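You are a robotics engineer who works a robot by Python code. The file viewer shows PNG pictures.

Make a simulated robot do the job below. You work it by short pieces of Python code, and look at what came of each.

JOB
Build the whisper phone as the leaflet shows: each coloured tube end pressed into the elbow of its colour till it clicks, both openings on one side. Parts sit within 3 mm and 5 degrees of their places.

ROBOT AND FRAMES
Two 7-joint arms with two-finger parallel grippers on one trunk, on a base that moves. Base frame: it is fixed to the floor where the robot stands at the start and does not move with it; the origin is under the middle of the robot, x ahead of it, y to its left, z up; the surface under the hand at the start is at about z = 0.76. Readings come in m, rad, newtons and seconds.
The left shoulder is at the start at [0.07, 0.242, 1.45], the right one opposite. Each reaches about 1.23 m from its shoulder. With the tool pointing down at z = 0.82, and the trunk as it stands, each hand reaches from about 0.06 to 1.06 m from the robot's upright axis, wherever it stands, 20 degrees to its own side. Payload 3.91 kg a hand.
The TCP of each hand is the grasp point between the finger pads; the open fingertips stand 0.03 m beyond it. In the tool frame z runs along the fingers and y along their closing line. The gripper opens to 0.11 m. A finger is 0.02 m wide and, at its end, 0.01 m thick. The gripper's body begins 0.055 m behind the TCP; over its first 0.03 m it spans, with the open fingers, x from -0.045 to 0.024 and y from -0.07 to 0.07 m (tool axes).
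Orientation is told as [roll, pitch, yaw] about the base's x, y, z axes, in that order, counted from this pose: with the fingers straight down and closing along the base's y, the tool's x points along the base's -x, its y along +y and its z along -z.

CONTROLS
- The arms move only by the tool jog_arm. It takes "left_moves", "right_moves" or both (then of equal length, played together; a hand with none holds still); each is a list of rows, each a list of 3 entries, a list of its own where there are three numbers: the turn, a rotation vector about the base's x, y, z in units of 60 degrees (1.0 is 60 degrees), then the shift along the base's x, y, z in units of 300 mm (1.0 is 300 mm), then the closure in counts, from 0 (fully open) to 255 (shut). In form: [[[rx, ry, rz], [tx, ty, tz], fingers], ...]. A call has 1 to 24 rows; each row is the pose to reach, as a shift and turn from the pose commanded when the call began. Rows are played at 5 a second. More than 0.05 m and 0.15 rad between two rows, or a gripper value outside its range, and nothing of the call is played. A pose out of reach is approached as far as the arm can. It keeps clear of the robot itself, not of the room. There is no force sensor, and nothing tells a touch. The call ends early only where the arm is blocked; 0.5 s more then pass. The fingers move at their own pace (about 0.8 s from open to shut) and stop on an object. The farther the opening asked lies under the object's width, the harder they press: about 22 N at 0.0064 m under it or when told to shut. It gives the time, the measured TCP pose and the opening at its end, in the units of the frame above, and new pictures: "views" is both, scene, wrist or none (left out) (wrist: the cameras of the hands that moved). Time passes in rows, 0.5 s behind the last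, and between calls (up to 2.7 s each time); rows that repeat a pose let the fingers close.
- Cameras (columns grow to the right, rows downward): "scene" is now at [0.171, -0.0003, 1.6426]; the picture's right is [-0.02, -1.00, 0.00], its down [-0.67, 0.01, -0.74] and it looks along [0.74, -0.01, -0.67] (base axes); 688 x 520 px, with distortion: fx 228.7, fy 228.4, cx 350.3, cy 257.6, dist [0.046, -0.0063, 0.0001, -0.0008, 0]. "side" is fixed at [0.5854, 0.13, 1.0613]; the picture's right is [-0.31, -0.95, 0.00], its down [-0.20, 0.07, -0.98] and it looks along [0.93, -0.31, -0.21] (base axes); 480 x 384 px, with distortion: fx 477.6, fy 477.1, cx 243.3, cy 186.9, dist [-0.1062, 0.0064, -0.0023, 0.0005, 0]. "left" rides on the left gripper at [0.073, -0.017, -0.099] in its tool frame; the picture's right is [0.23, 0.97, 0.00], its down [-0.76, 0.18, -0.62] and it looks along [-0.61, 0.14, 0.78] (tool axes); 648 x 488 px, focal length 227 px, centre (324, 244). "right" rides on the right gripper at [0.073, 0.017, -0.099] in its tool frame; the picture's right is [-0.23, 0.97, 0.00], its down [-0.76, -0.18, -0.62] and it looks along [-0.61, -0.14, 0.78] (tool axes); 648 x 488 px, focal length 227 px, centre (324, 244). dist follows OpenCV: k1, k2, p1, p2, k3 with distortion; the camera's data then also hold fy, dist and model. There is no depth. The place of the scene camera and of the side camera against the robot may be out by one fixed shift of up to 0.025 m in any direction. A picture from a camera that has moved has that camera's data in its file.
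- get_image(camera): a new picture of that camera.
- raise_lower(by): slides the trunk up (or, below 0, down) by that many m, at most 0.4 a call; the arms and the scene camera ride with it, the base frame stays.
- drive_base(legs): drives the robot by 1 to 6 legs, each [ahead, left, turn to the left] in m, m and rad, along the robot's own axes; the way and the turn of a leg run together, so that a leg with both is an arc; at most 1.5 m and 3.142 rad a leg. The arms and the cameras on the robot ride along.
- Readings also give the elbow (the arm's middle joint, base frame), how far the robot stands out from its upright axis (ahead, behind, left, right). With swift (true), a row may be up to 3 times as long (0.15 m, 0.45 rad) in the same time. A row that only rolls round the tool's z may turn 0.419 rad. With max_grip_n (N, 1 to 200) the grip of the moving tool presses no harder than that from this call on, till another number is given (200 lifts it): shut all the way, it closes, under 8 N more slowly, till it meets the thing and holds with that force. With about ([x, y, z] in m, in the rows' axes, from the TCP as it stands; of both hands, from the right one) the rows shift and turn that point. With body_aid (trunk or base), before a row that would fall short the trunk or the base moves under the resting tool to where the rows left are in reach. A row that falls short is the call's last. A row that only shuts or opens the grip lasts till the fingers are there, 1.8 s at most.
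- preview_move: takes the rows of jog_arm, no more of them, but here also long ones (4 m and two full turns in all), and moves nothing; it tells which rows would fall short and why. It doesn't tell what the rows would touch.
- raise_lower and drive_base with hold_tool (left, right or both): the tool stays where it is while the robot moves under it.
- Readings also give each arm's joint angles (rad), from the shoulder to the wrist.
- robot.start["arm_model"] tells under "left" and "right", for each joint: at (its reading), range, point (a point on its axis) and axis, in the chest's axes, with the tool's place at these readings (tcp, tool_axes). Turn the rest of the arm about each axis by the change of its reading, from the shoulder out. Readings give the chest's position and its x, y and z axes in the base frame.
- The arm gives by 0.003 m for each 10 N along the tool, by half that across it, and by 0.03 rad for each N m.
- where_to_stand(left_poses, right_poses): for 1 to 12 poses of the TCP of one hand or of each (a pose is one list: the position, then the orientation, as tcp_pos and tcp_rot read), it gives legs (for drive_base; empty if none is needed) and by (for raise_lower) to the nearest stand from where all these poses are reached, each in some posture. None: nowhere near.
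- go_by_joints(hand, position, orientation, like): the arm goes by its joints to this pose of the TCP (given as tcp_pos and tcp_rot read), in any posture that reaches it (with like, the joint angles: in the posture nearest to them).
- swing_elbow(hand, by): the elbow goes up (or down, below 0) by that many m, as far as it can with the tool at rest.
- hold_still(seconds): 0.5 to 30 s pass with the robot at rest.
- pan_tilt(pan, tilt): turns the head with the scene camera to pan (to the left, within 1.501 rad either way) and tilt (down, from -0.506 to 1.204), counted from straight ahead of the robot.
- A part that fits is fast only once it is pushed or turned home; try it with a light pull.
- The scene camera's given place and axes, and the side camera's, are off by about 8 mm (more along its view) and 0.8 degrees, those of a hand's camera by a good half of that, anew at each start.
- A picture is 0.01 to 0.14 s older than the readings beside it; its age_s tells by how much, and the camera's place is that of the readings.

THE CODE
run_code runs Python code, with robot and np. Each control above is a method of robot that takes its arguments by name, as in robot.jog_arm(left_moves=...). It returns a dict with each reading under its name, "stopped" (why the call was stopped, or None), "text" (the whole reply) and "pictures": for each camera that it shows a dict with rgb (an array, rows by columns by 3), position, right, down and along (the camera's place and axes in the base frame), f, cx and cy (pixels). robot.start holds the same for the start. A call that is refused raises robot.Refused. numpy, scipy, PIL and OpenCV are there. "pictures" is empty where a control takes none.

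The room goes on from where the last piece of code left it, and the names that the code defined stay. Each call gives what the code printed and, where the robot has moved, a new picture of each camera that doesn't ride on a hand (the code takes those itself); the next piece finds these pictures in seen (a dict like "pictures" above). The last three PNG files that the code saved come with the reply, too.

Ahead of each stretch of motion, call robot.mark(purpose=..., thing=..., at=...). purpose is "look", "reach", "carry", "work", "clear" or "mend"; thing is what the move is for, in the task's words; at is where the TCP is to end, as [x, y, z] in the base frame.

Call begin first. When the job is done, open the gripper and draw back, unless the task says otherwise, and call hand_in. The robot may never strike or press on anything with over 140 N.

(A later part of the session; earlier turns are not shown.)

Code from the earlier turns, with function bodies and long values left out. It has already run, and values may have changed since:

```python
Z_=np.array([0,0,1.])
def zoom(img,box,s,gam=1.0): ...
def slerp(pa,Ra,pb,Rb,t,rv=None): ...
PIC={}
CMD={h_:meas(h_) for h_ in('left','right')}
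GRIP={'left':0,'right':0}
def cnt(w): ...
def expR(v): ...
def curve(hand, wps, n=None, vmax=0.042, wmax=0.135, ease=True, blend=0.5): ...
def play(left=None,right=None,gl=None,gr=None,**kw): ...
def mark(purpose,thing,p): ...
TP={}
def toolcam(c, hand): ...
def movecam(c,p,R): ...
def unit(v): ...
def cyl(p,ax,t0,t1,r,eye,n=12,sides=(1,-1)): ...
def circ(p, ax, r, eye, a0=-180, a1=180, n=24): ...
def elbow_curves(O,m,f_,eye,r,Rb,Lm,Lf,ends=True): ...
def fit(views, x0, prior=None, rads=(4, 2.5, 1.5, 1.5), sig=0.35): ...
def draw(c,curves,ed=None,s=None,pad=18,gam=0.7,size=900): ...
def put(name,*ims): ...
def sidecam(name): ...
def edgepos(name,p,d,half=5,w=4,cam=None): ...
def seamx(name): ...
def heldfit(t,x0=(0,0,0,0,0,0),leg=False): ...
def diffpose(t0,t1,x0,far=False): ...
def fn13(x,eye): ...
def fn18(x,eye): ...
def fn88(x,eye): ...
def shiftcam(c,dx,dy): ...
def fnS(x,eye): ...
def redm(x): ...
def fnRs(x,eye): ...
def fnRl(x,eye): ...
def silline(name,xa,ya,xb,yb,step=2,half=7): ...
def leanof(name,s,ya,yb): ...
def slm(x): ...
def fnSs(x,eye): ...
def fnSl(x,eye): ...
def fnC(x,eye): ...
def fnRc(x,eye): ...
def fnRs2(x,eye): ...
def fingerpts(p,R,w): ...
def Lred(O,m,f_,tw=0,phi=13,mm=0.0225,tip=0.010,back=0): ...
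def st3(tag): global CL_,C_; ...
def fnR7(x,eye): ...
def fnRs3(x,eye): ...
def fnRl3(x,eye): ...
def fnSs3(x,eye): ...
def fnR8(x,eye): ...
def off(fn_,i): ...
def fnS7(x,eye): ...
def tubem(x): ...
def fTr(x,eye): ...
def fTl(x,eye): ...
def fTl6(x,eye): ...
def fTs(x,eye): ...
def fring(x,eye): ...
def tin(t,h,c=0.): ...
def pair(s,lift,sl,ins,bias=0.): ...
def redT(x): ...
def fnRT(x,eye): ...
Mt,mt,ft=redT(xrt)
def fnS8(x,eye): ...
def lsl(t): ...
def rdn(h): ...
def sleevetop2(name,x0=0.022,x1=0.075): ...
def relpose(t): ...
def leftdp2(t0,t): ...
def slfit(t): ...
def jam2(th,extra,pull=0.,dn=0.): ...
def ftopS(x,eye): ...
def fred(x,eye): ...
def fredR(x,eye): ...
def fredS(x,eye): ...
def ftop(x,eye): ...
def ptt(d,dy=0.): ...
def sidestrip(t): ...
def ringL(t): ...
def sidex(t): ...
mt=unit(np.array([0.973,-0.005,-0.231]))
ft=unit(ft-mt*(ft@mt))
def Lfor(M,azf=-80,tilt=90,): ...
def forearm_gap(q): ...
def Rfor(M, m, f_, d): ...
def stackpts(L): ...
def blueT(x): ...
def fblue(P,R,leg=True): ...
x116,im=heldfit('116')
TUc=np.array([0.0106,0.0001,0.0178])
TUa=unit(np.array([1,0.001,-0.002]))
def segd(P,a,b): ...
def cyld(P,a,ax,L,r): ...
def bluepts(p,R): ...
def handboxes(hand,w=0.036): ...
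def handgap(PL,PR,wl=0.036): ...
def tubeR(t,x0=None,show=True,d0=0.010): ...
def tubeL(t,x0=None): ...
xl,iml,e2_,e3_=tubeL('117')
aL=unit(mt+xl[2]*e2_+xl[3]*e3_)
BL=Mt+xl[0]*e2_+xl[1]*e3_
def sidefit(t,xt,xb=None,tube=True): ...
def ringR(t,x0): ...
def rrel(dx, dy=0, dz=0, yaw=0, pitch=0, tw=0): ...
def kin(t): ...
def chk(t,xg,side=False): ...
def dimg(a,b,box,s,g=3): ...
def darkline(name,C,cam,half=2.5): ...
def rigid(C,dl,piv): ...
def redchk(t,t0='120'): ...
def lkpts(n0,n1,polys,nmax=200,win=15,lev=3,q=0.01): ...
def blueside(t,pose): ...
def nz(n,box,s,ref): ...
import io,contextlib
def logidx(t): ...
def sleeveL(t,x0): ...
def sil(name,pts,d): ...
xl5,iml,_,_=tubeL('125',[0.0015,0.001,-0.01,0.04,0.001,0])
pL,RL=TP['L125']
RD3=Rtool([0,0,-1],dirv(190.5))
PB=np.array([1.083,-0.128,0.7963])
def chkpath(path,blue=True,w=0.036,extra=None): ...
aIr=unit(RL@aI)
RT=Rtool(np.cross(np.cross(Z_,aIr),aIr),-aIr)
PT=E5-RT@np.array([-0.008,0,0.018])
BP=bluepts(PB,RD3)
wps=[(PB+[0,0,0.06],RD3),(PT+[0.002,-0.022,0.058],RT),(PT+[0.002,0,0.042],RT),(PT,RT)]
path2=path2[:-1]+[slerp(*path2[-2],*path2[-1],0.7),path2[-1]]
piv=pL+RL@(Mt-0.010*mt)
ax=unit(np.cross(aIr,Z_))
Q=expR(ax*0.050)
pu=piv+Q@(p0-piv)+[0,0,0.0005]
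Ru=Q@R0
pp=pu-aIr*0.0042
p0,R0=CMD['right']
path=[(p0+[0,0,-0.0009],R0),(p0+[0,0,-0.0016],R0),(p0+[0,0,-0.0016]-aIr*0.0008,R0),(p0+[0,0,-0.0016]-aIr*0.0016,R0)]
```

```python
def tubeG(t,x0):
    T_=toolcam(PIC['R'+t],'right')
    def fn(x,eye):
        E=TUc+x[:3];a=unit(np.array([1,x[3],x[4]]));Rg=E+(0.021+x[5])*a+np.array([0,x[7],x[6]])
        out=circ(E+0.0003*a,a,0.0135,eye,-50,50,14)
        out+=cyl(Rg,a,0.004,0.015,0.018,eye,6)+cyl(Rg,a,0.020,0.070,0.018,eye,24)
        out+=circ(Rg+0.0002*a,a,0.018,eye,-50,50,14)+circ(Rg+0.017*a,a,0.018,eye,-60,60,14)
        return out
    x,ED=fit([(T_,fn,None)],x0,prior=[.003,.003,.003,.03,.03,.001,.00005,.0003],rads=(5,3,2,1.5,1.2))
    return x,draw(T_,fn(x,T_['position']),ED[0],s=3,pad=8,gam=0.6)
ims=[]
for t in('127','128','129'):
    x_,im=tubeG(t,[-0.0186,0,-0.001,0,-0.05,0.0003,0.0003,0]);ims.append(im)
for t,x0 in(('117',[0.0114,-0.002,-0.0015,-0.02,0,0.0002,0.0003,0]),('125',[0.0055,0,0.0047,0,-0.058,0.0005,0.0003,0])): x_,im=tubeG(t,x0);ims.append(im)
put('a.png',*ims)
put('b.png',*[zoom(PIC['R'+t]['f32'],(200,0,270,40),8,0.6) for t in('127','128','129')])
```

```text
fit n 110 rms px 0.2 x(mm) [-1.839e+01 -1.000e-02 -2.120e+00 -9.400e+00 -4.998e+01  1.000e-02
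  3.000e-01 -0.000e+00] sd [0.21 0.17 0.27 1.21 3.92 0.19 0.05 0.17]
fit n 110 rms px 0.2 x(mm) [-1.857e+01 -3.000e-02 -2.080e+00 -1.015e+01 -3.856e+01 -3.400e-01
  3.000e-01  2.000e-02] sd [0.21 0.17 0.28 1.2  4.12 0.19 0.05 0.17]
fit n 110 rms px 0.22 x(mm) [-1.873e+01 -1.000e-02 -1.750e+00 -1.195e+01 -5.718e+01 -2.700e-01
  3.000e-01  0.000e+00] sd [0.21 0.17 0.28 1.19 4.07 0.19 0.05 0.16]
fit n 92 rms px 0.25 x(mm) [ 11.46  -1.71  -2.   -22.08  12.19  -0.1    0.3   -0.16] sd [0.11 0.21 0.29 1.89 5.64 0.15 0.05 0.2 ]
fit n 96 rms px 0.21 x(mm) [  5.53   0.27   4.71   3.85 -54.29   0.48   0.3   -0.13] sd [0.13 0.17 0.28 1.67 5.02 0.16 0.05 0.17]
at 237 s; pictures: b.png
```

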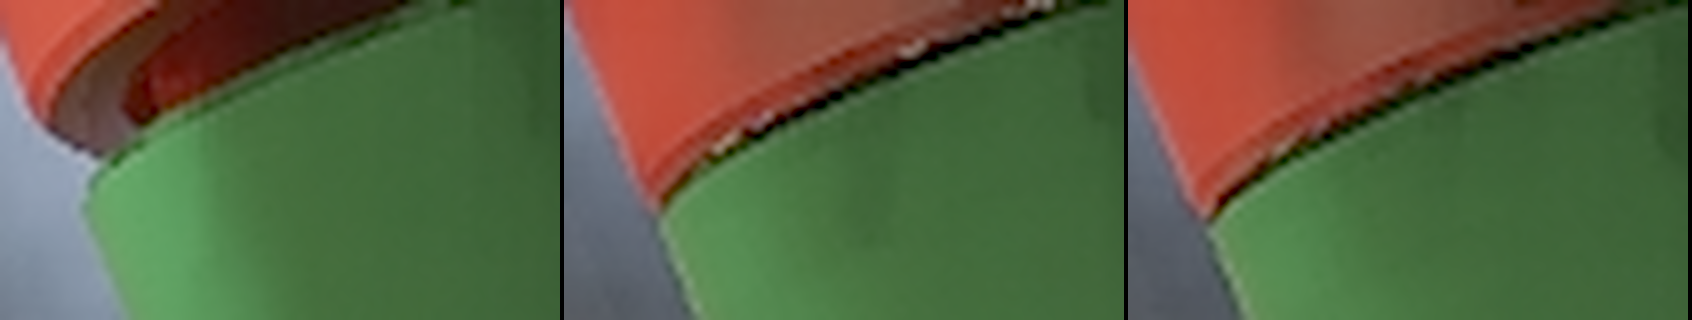

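```python
p0,R0=CMD['right']
mark('work','light pull on the tube',p0+aIr*0.005)
play(right=[(p0+aIr*s,R0) for s in(0.002,0.004,0.005)])
st3('130')
xl10,iml,_,_=tubeL('130');redchk('130')
put('b.png',*[zoom(PIC['R'+t]['f32'],(200,0,270,40),8,0.6) for t in('129','130')])
put('a.png',zoom(PIC['R130']['rgb'],(200,0,440,280),3.3,0.6),zoom(PIC['L130']['rgb'],(260,0,500,280),3.3,0.7))
```

```text
t 237.9 stopped: None stand [ 0.781  0.311 -0.598  1.45 ]
  left [ 0.9665 -0.0446  0.8118] err [-2.5  1.   0.4] [ 0.04 -0.03 -0.33] w 0.0354 q [-0.433  0.082 -0.627  1.787 -1.456  0.414 -0.38 ] sw -23 clr 0.032 table
  right [ 1.074  -0.0436  0.8308] err [-0.4  0.4  0.4] [ 0.18 -0.06  0.53] w 0.026 q [ 0.501  0.819 -1.351  2.142  0.611 -1.374  0.513] sw 70 clr 0.071 blend
["right joints allow a turn about the tool's z of: [3.491, -4.363]"]
fit n 96 rms px 0.24 x(mm) [  1.16   0.38 -36.59  -9.86  -0.83  -1.29] sd [0.23 0.06 4.33 1.13 0.1  0.22]
red seam 1.275 [0.85 0.74 0.91 1.16 1.32 1.3  1.35 1.35 1.18 1.13 0.95 0.47] bend -0.92
at 238 s; pictures: scene, side, b.png, a.png
```

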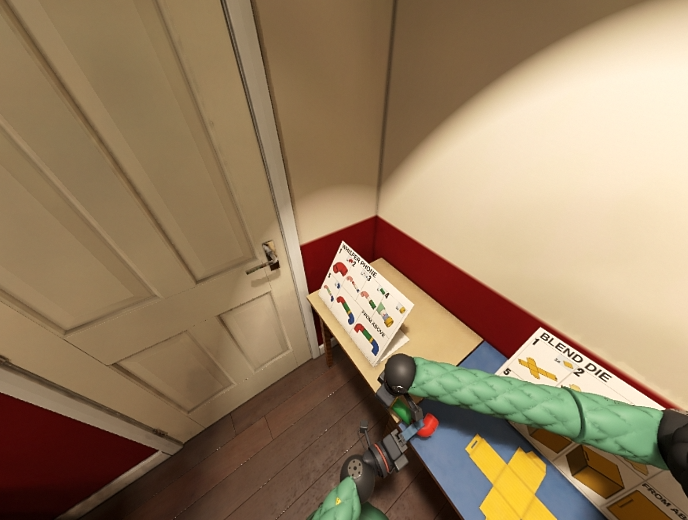

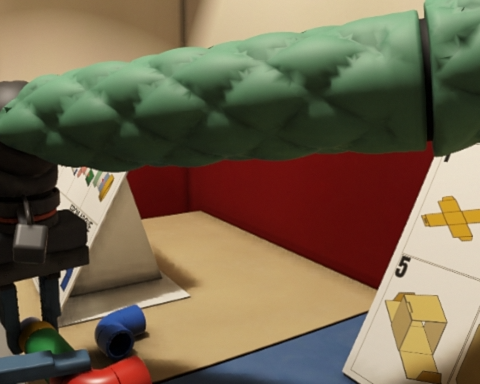

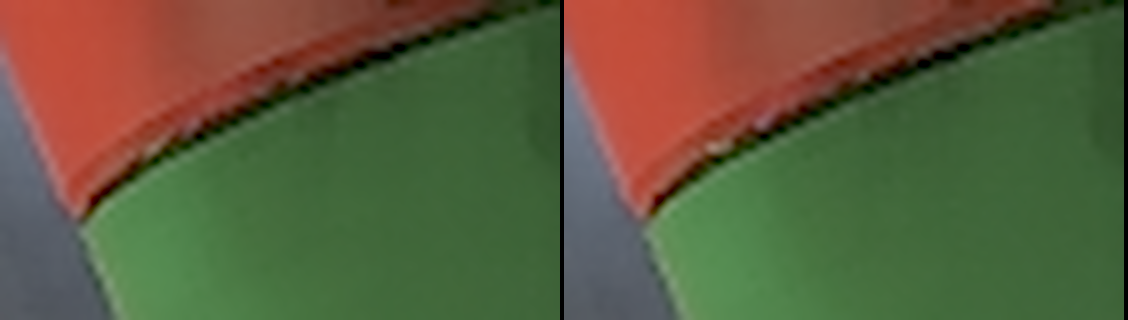

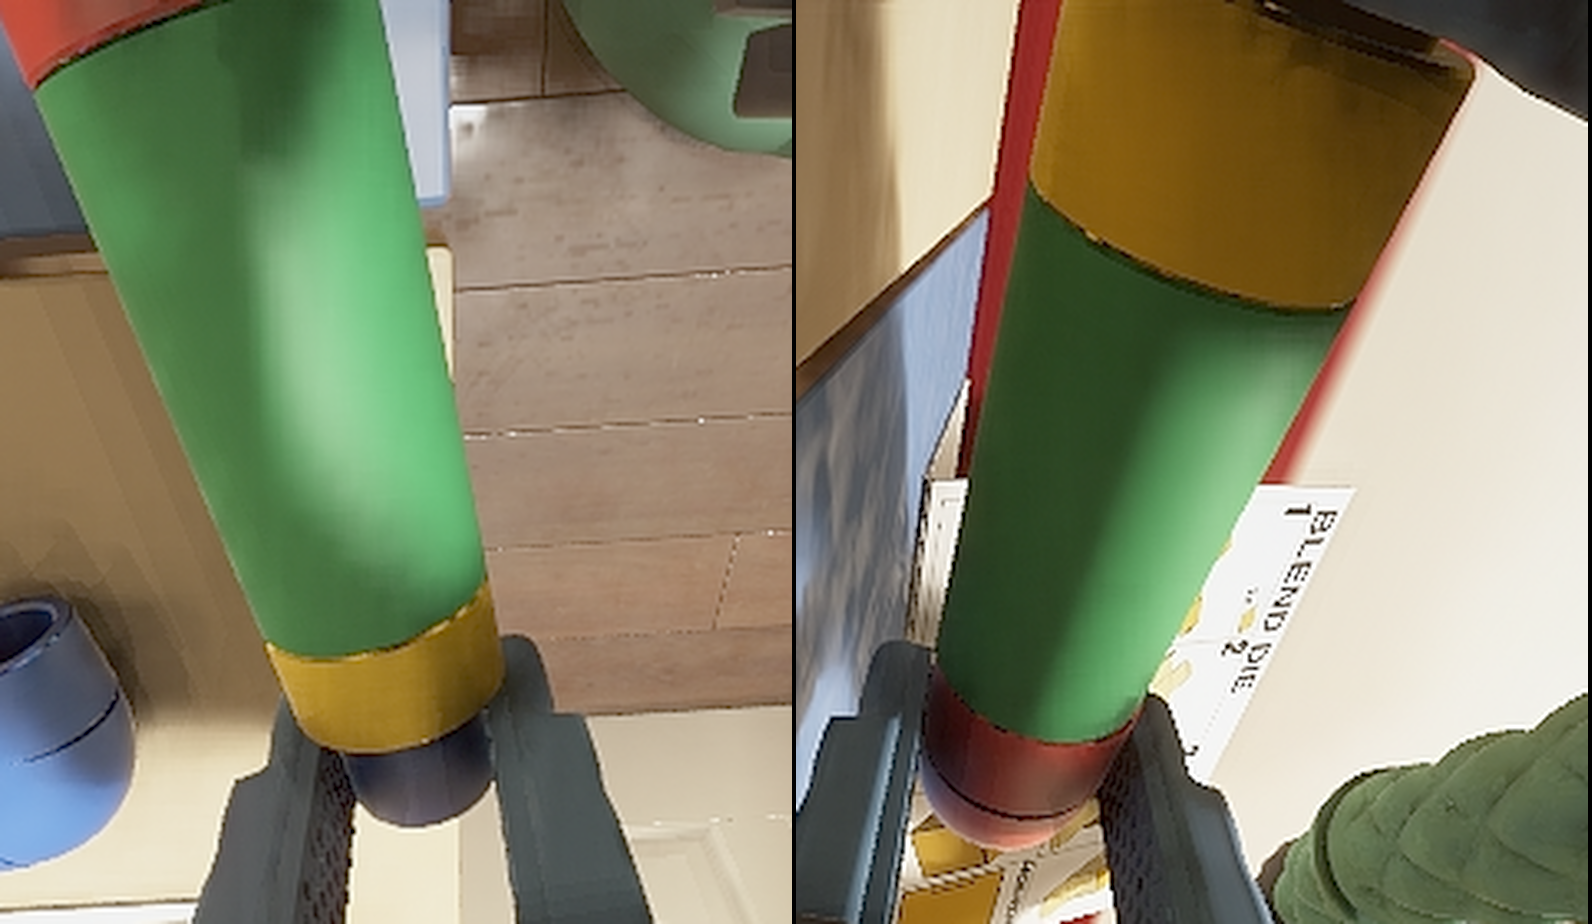

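```python
p0,R0=CMD['right'];pn=p0-aIr*0.0015
mark('clear','tube',pn+[0.003,0,0.045])
play(left=[CMD['left']]*2,right=[(pn,R0)]*2,gr=[255,cnt(0.046)],max_grip_n=4)
st3('131');tubeL('131');redchk('131')
wps=[(pn+[0.003,0,0.040],R0),(pn+[0.004,-0.025,0.050],slerp(pn,R0,PB,RD3,0.4)[1]),(PB+[0,0,0.055],RD3),(PB+[0,0,-0.0003],RD3)]
path=curve('right',wps,vmax=0.028,blend=0.33);path=path[:-1]+[slerp(*path[-2],*path[-1],0.7),path[-1]]
an=aIr;chkpath(path,False,0.046,BP)
put('a.png',zoom(PIC['R131']['rgb'],(200,0,440,280),3.3,0.6),zoom(PIC['L131']['rgb'],(260,0,500,280),3.3,0.7))
```

```text
t 238.7 stopped: None stand [ 0.781  0.311 -0.597  1.45 ]
  left [ 0.9668 -0.0446  0.8109] err [-2.1  0.9 -0.5] [ 0.16  0.14 -0.1 ] w 0.0356 q [-0.438  0.079 -0.627  1.787 -1.452  0.412 -0.387] sw -24 clr 0.032 table
  right [ 1.0728 -0.0439  0.8302] err [-0.1  0.4 -0.1] [ 0.34  0.03 -0.03] w 0.0459 q [ 0.499  0.82  -1.347  2.142  0.613 -1.374  0.52 ] sw 70 clr 0.071 blend
["left joints allow a turn about the tool's z of: [0.0, -5.76]", "right joints allow a turn about the tool's z of: [3.665, -4.363]"]
fit n 95 rms px 0.25 x(mm) [  1.33   0.47 -27.99  -8.92  -0.79  -1.16] sd [0.23 0.06 4.52 1.2  0.1  0.22]
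red seam 1.105 [0.38 0.68 0.87 0.97 1.13 1.2  1.17 1.11 1.05 0.95 0.83 0.65] bend 0.53
[ 1.074 -0.044  0.842] tube 4 ('wrist-body', 33) {'leaf': 59, 'strut': 181} zmin 0.811 blue 39
[ 1.075 -0.049  0.863] tube 8 ('cam-fing', 40) {'leaf': 61, 'strut': 175} zmin 0.832 blue 50
[ 1.077 -0.071  0.875] tube 13 ('body-body', 63) {'leaf': 50, 'strut': 163} zmin 0.844 blue 50
[ 1.08  -0.095  0.867] tube 10 ('body-body', 70) {'leaf': 37, 'strut': 152} zmin 0.837 blue 40
[ 1.082 -0.117  0.853] tube 20 ('body-body', 81) {'leaf': 34, 'strut': 146} zmin 0.823 blue 28
[ 1.083 -0.128  0.83 ] tube 25 ('fing-cam', 67) {'leaf': 31, 'strut': 144} zmin 0.8 blue 12
[ 1.083 -0.128  0.808] tube 23 ('fing-cam', 48) {'leaf': 31, 'strut': 143} zmin 0.778 blue 3
[ 1.083 -0.128  0.8  ] tube 23 ('fing-cam', 42) {'leaf': 31, 'strut': 143} zmin 0.77 blue 3
[ 1.083 -0.128  0.796] tube 23 ('fing-cam', 39) {'leaf': 31, 'strut': 143} zmin 0.766 blue 3
at 239 s; pictures: scene, side, a.png
```

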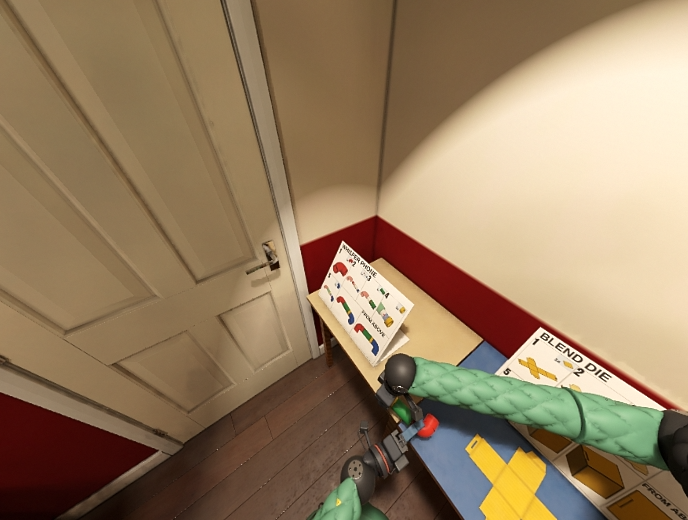

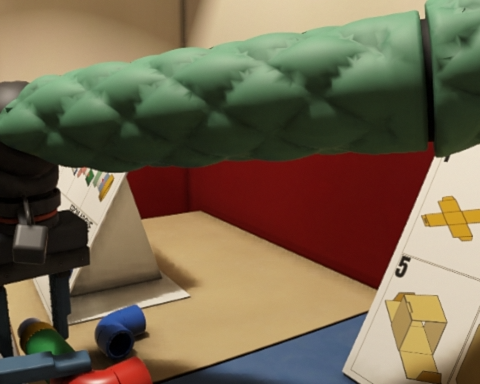

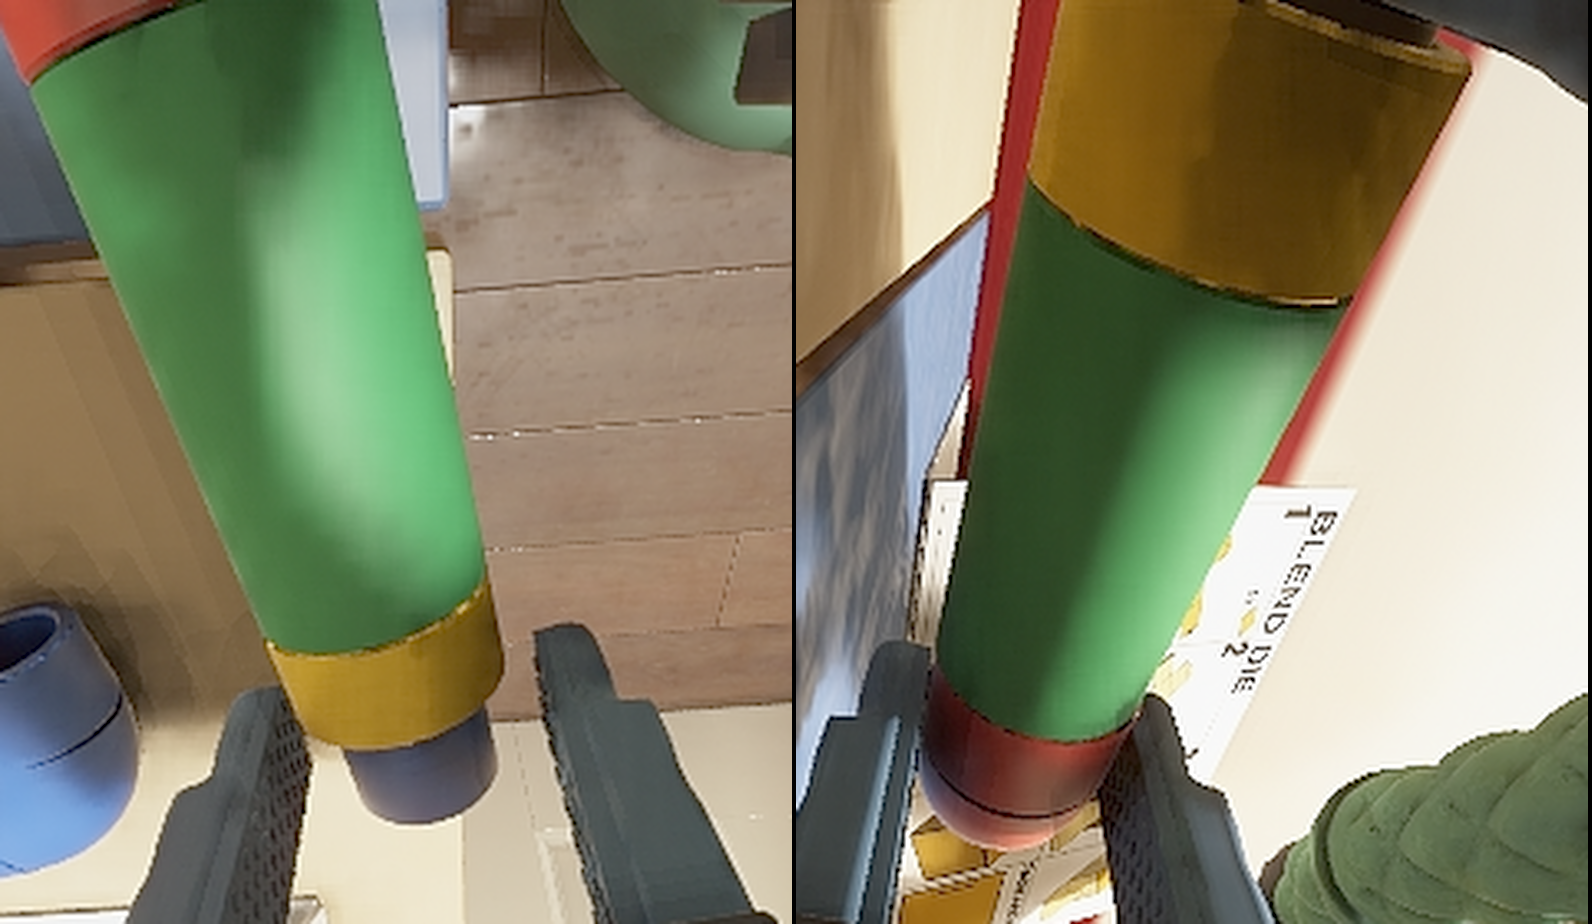

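```python
wps=[(pn+[0.003,0,0.042],R0),(pn+[0.004,-0.025,0.054],slerp(pn,R0,PB,RD3,0.4)[1]),(PB+[-0.0015,-0.002,0.062],RD3),(PB+[0,0,-0.0003],RD3)]
path=curve('right',wps,vmax=0.028,blend=0.33);path=path[:-1]+[slerp(*path[-2],*path[-1],0.7),path[-1]]
mark('reach','blue elbow',PB)
play(right=path+[path[-1]],gr=[GRIP['right']]*len(path)+[255],max_grip_n=200)
st3('132');xl12,_,_,_=tubeL('132');redchk('132');print('latch',round(edgepos('L132',(454.5,3),(1,0.0),5,0),2))
x132,im=heldfit('132');print(np.array([0.0100,0.0003,0.0187])+x132[:3],np.degrees(x132[3:6]),seamx('R132'))
xh=np.r_[x116[:6]];d132=diffpose('116','132',np.r_[x116[:3]+[-0.0011,0.0003,-0.0003],x116[3:6]])
put('a.png',im,zoom(PIC['L132']['rgb'],(260,0,500,280),3,0.7))
```

```text
t 241.5 stopped: None stand [ 0.783  0.312 -0.597  1.45 ]
  left [ 0.9668 -0.0445  0.8108] err [-2.2  1.  -0.6] [ 0.16  0.14 -0.1 ] w 0.0356 q [-0.438  0.08  -0.627  1.789 -1.454  0.41  -0.386] sw -23 clr 0.033 table
  right [ 1.0815 -0.1281  0.7958] err [-1.5 -0.1 -0.2] [-0.02  0.11 -0.08] w 0.0349 q [ 0.552  0.857 -1.339  1.997  0.74  -1.34   0.382] sw 77 clr 0.041 leaf
["right joints allow a turn about the tool's z of: [3.84, -4.014]"]
fit n 96 rms px 0.23 x(mm) [  1.09   0.51 -26.6   -9.36  -0.75  -1.01] sd [0.23 0.06 4.33 1.1  0.1  0.21]
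red seam 1.105 [0.43 0.68 0.86 0.97 1.13 1.2  1.17 1.11 1.05 0.95 0.83 0.61] bend -0.87
latch 3.01
fit n 85 rms px 0.29 x(mm) [-0.93 -0.44 -0.14 39.64 24.58  8.98  0.26] sd [0.14 0.08 0.22 6.69 2.83 3.02 0.09]
[ 0.00907002 -0.00013557  0.01856218] [2.27117968 1.40823147 0.51451829] -10.500000000000021
116 -> 132 54 shift mm [-1.56 -0.03  0.68] rot deg [-2.03  0.76 -0.13] sd [0.24 0.04 0.31] [1.35 0.16 0.21] rms 0.61
at 242 s; pictures: scene, side, a.png
```

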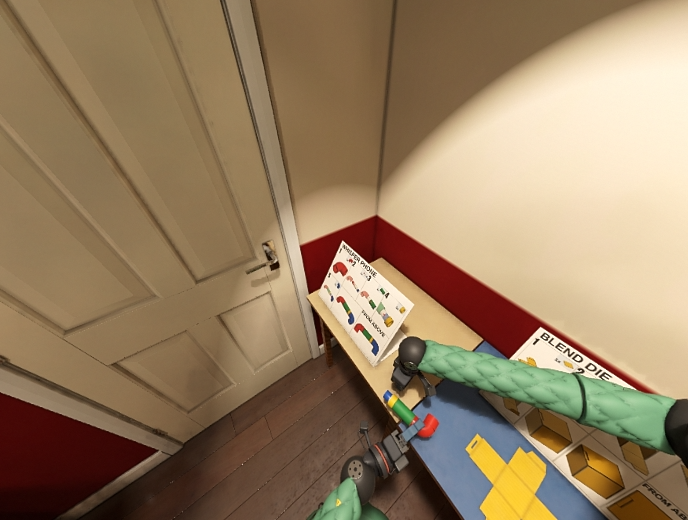

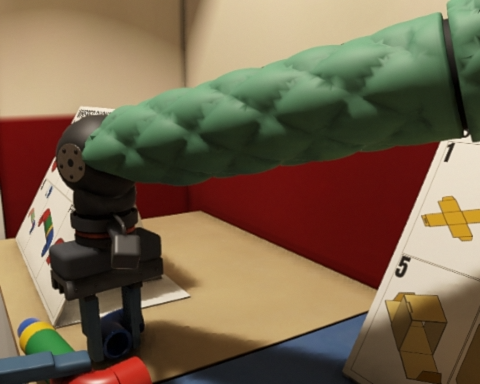

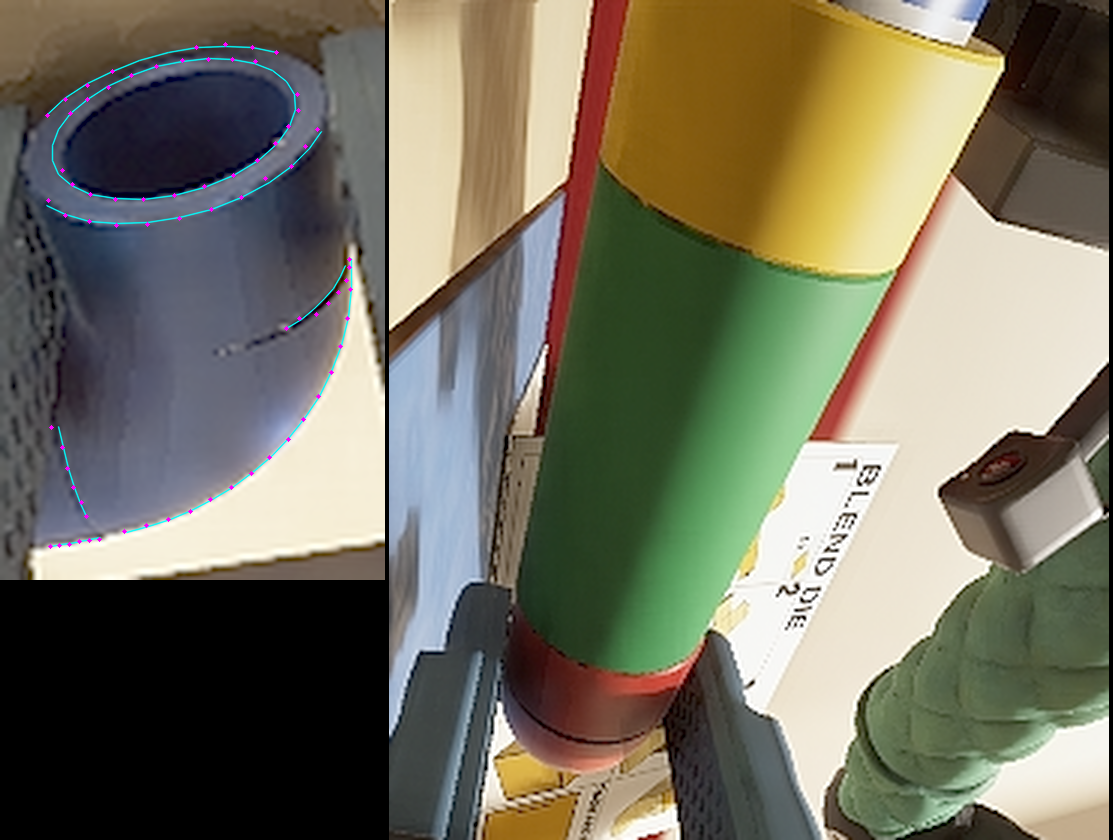

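```python
TUc_b,TUa_b=TUc.copy(),TUa.copy()
TUc=np.array([0.00905,0.0,0.0184]);TUa=unit(np.array([1,0.002,-0.010]))
aL_b,BL_b=aL.copy(),BL.copy()
aL=unit(mt+xl12[2]*e2_+xl12[3]*e3_);BL=Mt+xl12[0]*e2_+xl12[1]*e3_-0.0008*aL
pL,RL=TP['L132'];an=RL@aL;Mn=pL+RL@BL+[0,0,0.0005];fr=unit(RL@ft-an*(an@RL@ft))
RA=Rfor(Mn,an,fr,0.030);RA2=Rfor(Mn,an,fr,0.0245);print(RA,fr)
a0=CMD['right']
wps=[(a0[0]+[0,0.002,0.04],a0[1]),(np.array([1.092,-0.09,0.868]),RA[1]),(RA[0]+[0.001,-0.003,0.040],RA[1]),(RA[0]+[0,0,0.0],RA[1])]
path=curve('right',wps,vmax=0.026,blend=0.33);path=path[:-1]+[slerp(*path[-2],*path[-1],0.7),path[-1],slerp(*RA,*RA2,0.5),RA2]
chkpath(path)
```

```text
(array([ 1.10098363, -0.03736998,  0.83288319]), array([[-0.97857952, -0.19952956,  0.050696  ],
       [-0.19911196,  0.97988771,  0.01320965],
       [-0.0523121 ,  0.00283251, -0.99862677]])) [ 0.19757119 -0.9802842  -0.00291715]
[ 1.083 -0.127  0.807] tube 28 ('fing-cam', 47) {'leaf': 31, 'strut': 143} zmin 0.771 
[ 1.084 -0.124  0.828] tube 26 ('fing-cam', 64) {'leaf': 31, 'strut': 144} zmin 0.792 
[ 1.087 -0.111  0.849] tube 20 ('body-body', 78) {'leaf': 30, 'strut': 142} zmin 0.813 
[ 1.092 -0.091  0.863] tube 13 ('body-body', 74) {'leaf': 20, 'strut': 142} zmin 0.827 
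[ 1.097 -0.067  0.87 ] tube 13 ('cam-fing', 63) {'leaf': 19, 'strut': 145} zmin 0.833 
[ 1.101 -0.044  0.864] tube 8 ('cam-fing', 41) {'leaf': 28, 'strut': 152} zmin 0.827 
[ 1.101 -0.038  0.844] tube 9 ('cam-fing', 34) {'leaf': 24, 'strut': 157} zmin 0.807 
[ 1.101 -0.038  0.836] tube 8 ('cam-fing', 34) {'leaf': 22, 'strut': 159} zmin 0.799 
[ 1.101 -0.037  0.833] tube 8 ('body-cam', 33) {'leaf': 21, 'strut': 160} zmin 0.796 
[ 1.098 -0.038  0.833] tube 6 ('body-cam', 33) {'leaf': 22, 'strut': 162} zmin 0.796 
[ 1.096 -0.038  0.833] tube 5 ('cam-fing', 32) {'leaf': 24, 'strut': 164} zmin 0.796
at 242 s; pictures: none, as the robot has not moved
```

```python
mark('carry','blue elbow',RA2[0])
play(right=path)
x15=chk('133',0.0235);print('latch',round(edgepos('L133',(457.5,3),(1,0.0),3,0),2),round(edgepos('L132',(457.5,3),(1,0.0),3,0),2))
x133,im=heldfit('133',x132[:6]);print(np.array([0.0100,0.0003,0.0187])+x133[:3],np.degrees(x133[3:6]))
put('b.png',zoom(PIC['D133']['f32'],(0,280,90,365),10,0.5),zoom(PIC['R133']['f32'],(270,160,370,245),10,0.5))
```

```text
t 244.0 stopped: None stand [ 0.783  0.312 -0.597  1.45 ]
  left [ 0.9666 -0.0446  0.8108] err [-2.4  0.9 -0.6] [ 0.16  0.14 -0.1 ] w 0.0356 q [-0.438  0.079 -0.627  1.787 -1.454  0.41  -0.387] sw -24 clr 0.033 table
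  right [ 1.0951 -0.0378  0.833 ] err [-0.5  0.6  0.3] [-0.04 -0.05 -0.22] w 0.0349 q [ 0.538  0.771 -1.354  2.108  0.654 -1.433  0.504] sw 68 clr 0.062 leaf
["right joints allow a turn about the tool's z of: [3.491, -4.189]"]
latch 3.05 top 51.9 seam -10.55
kin tube end [ 4.33  0.03 -0.12] dir [ 0.9999 -0.0025 -0.0111] f [ 2.410e-02 -9.997e-01  9.000e-04]
fit n 71 rms px 0.18 x(mm) [24.36 -0.14 -2.07 -1.53 -7.91] sd [0.1  0.06 0.25 1.72 6.82]
ring rel mouth [26.41 -0.24 -1.27] yaw,pitch [-0.0015 -0.0079]
fit n 96 rms px 0.21 x(mm) [  1.16   0.5  -26.22  -9.36  -0.79  -1.16] sd [0.22 0.06 4.28 1.13 0.1  0.21]
latch 0.05 0.01
fit n 74 rms px 0.31 x(mm) [-0.76 -0.49 -0.46 37.19 30.05  7.93  0.05] sd [0.24 0.08 0.31 7.01 3.84 2.83 0.1 ]
[ 0.00924418 -0.00019199  0.01824169] [2.13100495 1.72174914 0.45442611]
at 244 s; pictures: scene, side, a.png, b.png
```

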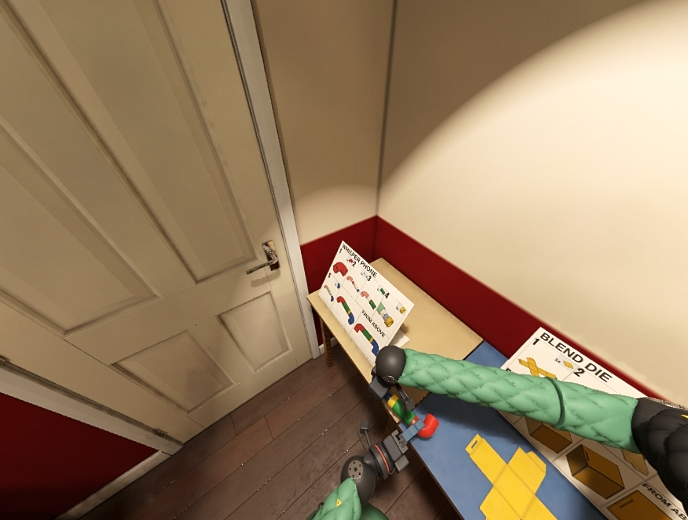

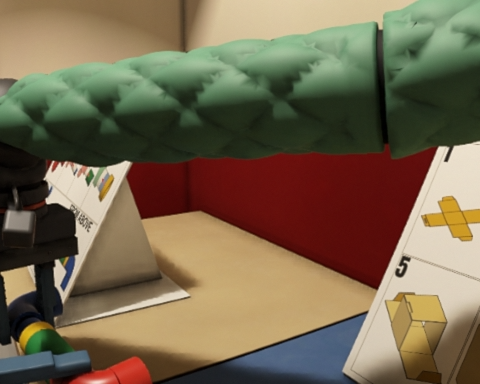

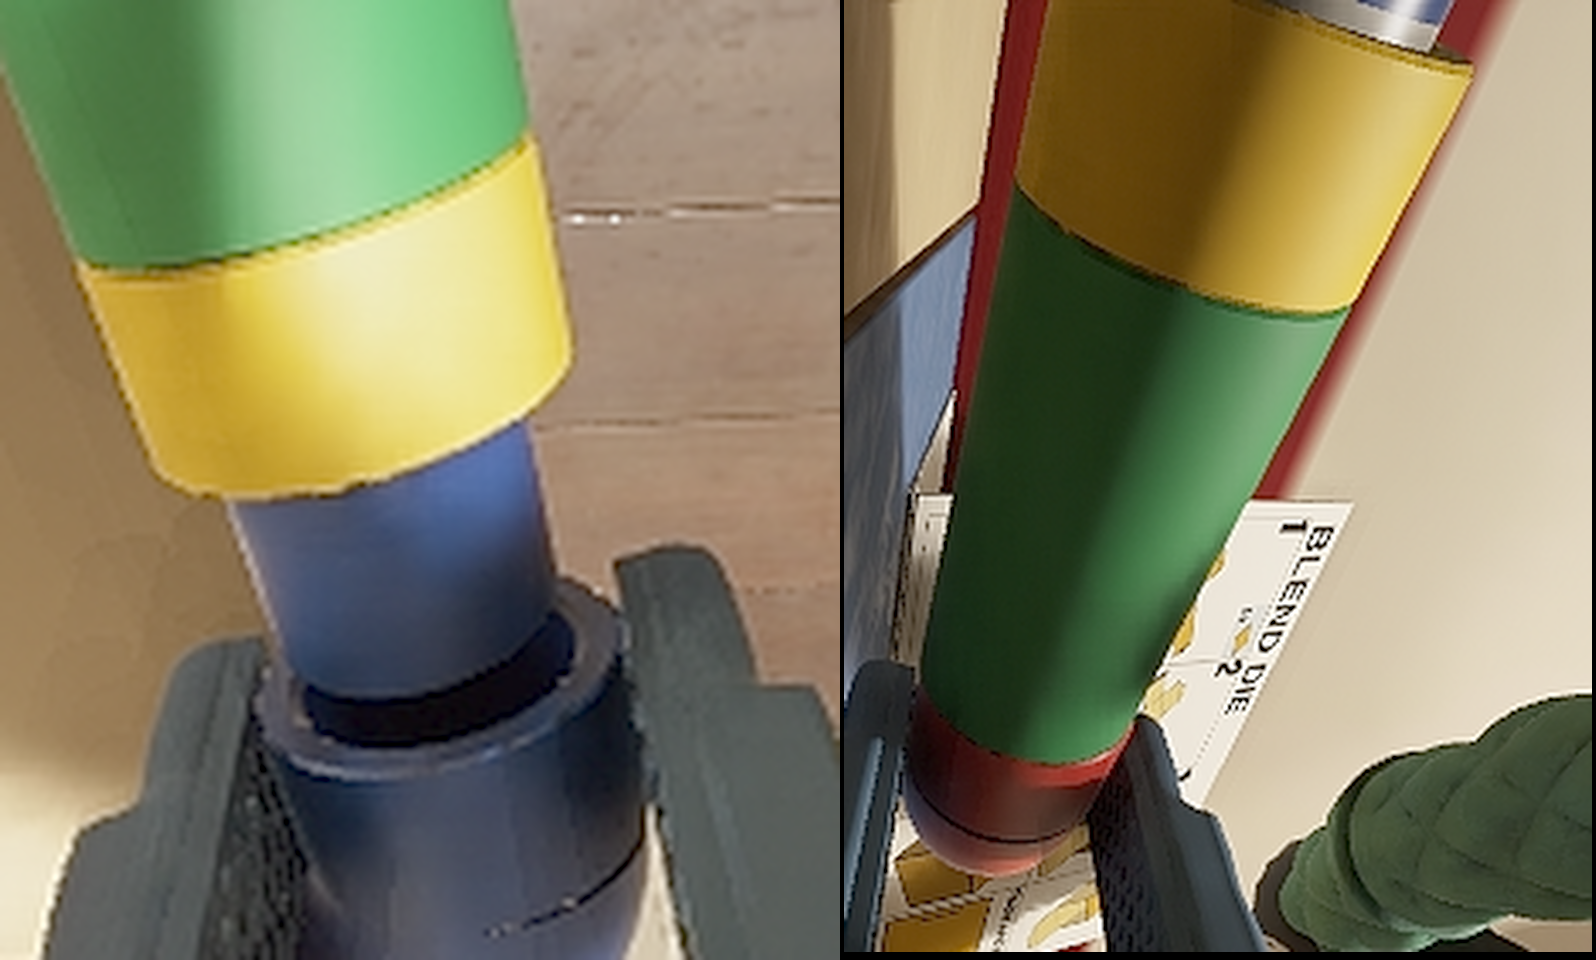

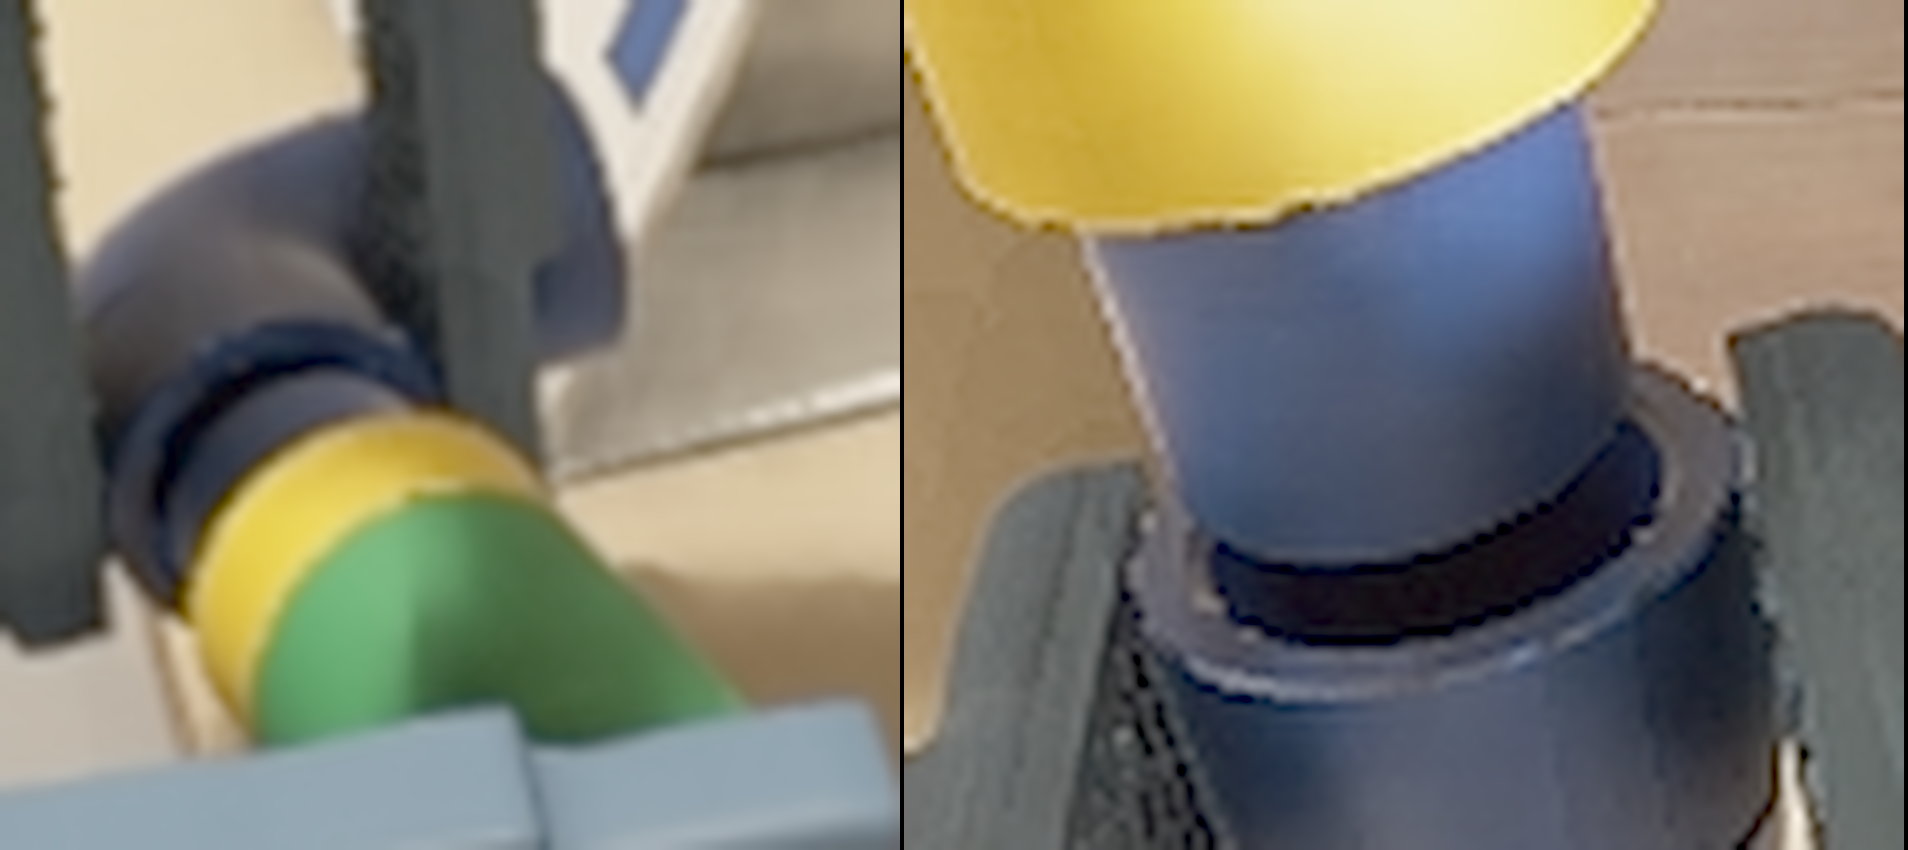

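```python
def twoview(t,Uc,xg,pitch,yaw):
    pR,RR=TP['R'+t];T_=toolcam(PIC['R'+t],'right');D=shiftcam(sidecam('D'+t),0.00673+0.0003,0.00439+0.002)
    D=movecam(D,-RR.T@pR,RR.T);a=unit(np.array([1,yaw,pitch]));ab=unit(np.array([1,0.002,-0.008]));fb=np.array([0,-1.,0])
    def fR(x,eye):
        Mo=Uc+x[:3];Sm=Uc+x[3:6];O=Mo-0.042*ab
        return circ(Sm,a,0.018,eye,-60,60,20)+circ(Mo-0.0005*ab,ab,0.018,eye,-55,55,14)+[elbow_curves(O,ab,fb,eye,0.018,0.022,0.042,0.048,ends=False)[0]]+cyl(Sm,a,0.003,0.02,0.018,eye,4)
    def fD(x,eye):
        sh=x[6]*D['right']+x[7]*D['down'];Mo=Uc+x[:3]+sh;Sm=Uc+x[3:6]+sh;S=elbow_curves(Mo-0.042*ab,ab,fb,eye,0.018,0.022,0.042,0.048)
        return [S[0][6:15],S[-1][2:-1]]+circ(Sm,a,0.018,eye,-70,80,20)
    with contextlib.redirect_stdout(io.StringIO()):
        x,ED=fit([(T_,fR,None),(D,fD,None)],[0,0,0,xg,0,0,0,0],prior=[.001,.0005,.00003,.003,.003,.003,.003,.003],rads=(4,2.5,1.5,1.2,1.0))
    rel=x[3:6]-x[:3];e=rel-(0.038)*a
    print(t,'blue',np.round(x[:3]*1e3,2),'seam rel',np.round(rel*1e3,2),'-> at tube end',np.round(e*1e3,2))
    return draw(D,fD(x,D['position']),ED[1],s=4,pad=8,gam=0.45)
ims=[]
for t,xg,pi_,ya in(('117',0.0495,0.006,-0.021),('118',0.041,-0.001,0.003),('119',0.039,-0.003,-0.003),('120',0.038,-0.003,-0.003),('121',0.032,-0.003,0.01),('122',0.020,-0.014,0.009),('123',0.026,-0.004,0.003),('124',0.0245,-0.01,0.002)):
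    ims.append(twoview(t,TUc_b,xg,pi_,ya))
ims.append(twoview('133',TUc,0.043,-0.010,-0.002))
put('a.png',*ims[2:])
```

```text
117 blue [-0.03 -0.34  0.  ] seam rel [49.53 -2.44 -1.26] -> at tube end [11.54 -1.64 -1.48]
118 blue [-0.05 -0.4   0.  ] seam rel [41.51 -0.15 -1.6 ] -> at tube end [ 3.51 -0.26 -1.56]
119 blue [-0.08 -0.4   0.  ] seam rel [39.15  2.01 -0.12] -> at tube end [ 1.15  2.12 -0.  ]
120 blue [-0.1  -0.38  0.  ] seam rel [38.44  0.45 -1.37] -> at tube end [ 0.44  0.57 -1.25]
121 blue [-0.1  -0.35  0.  ] seam rel [32.61  0.62 -1.39] -> at tube end [-5.39  0.24 -1.28]
122 blue [ 0.8   0.08 -0.  ] seam rel [19.68  0.34 -1.15] -> at tube end [-18.32   0.    -0.61]
123 blue [-0.12 -0.36  0.  ] seam rel [26.07  0.33 -0.56] -> at tube end [-11.93   0.22  -0.41]
124 blue [-0.12 -0.37  0.  ] seam rel [24.53  0.24 -0.52] -> at tube end [-13.46   0.16  -0.14]
133 blue [ 0.51 -0.33  0.01] seam rel [43.03  0.09 -1.88] -> at tube end [ 5.03  0.17 -1.5 ]
at 244 s; pictures: none, as the robot has not moved
```

```python
tg=rrel(0.0033,0,-0.00065)
play(right=[slerp(*CMD['right'],*rrel(0.001,0,-0.00065),1.0),rrel(0.0022,0,-0.00065),tg])
x16=chk('134',0.021);print('latch',round(edgepos('L134',(457.5,3),(1,0.0),3,0),2))
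twoview('134',TUc,0.040,-0.010,-0.002)
p3,R3=TP['R133'];t3=sleevetop2('R133')
for t in('133','134'): blueside(t,(p3+R3@np.array([(t3-sleevetop2('R'+t))*1e-3,0,0]),R3))
```

```text
t 245.1 stopped: None stand [ 0.783  0.312 -0.598  1.45 ]
  left [ 0.9667 -0.0446  0.8108] err [-2.3  0.9 -0.6] [ 0.16  0.14 -0.1 ] w 0.0356 q [-0.438  0.079 -0.627  1.787 -1.454  0.41  -0.386] sw -24 clr 0.033 table
  right [ 1.0906 -0.0392  0.8332] err [-1.8 -0.   0.1] [-0.04 -0.05 -0.22] w 0.0349 q [ 0.534  0.777 -1.356  2.114  0.653 -1.431  0.506] sw 68 clr 0.065 leaf
["right joints allow a turn about the tool's z of: [3.491, -4.189]"]
latch 3.07 top 48.3 seam -10.55
kin tube end [-0.64  0.1   0.6 ] dir [ 9.999e-01 -9.000e-04 -1.050e-02] f [ 0.0257 -0.9997  0.001 ]
fit n 74 rms px 0.17 x(mm) [20.71 -0.79 -1.75 -0.76 -7.73] sd [0.09 0.06 0.26 1.61 6.52]
ring rel mouth [22.76 -0.89 -0.95] yaw,pitch [-0.0008 -0.0077]
fit n 96 rms px 0.22 x(mm) [  1.14   0.5  -25.92  -9.26  -0.79  -1.22] sd [0.22 0.06 4.3  1.13 0.1  0.21]
latch 0.07
134 blue [ 0.6  -0.29  0.01] seam rel [39.3 -0.6 -1.5] -> at tube end [ 1.3  -0.52 -1.12]
fit n 20 rms px 0.13 x(mm) [0.58 2.58] sd [0.14 0.16]
fit n 20 rms px 0.16 x(mm) [1.08 2.28] sd [0.14 0.16]
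at 245 s; pictures: scene, side, a.png
```

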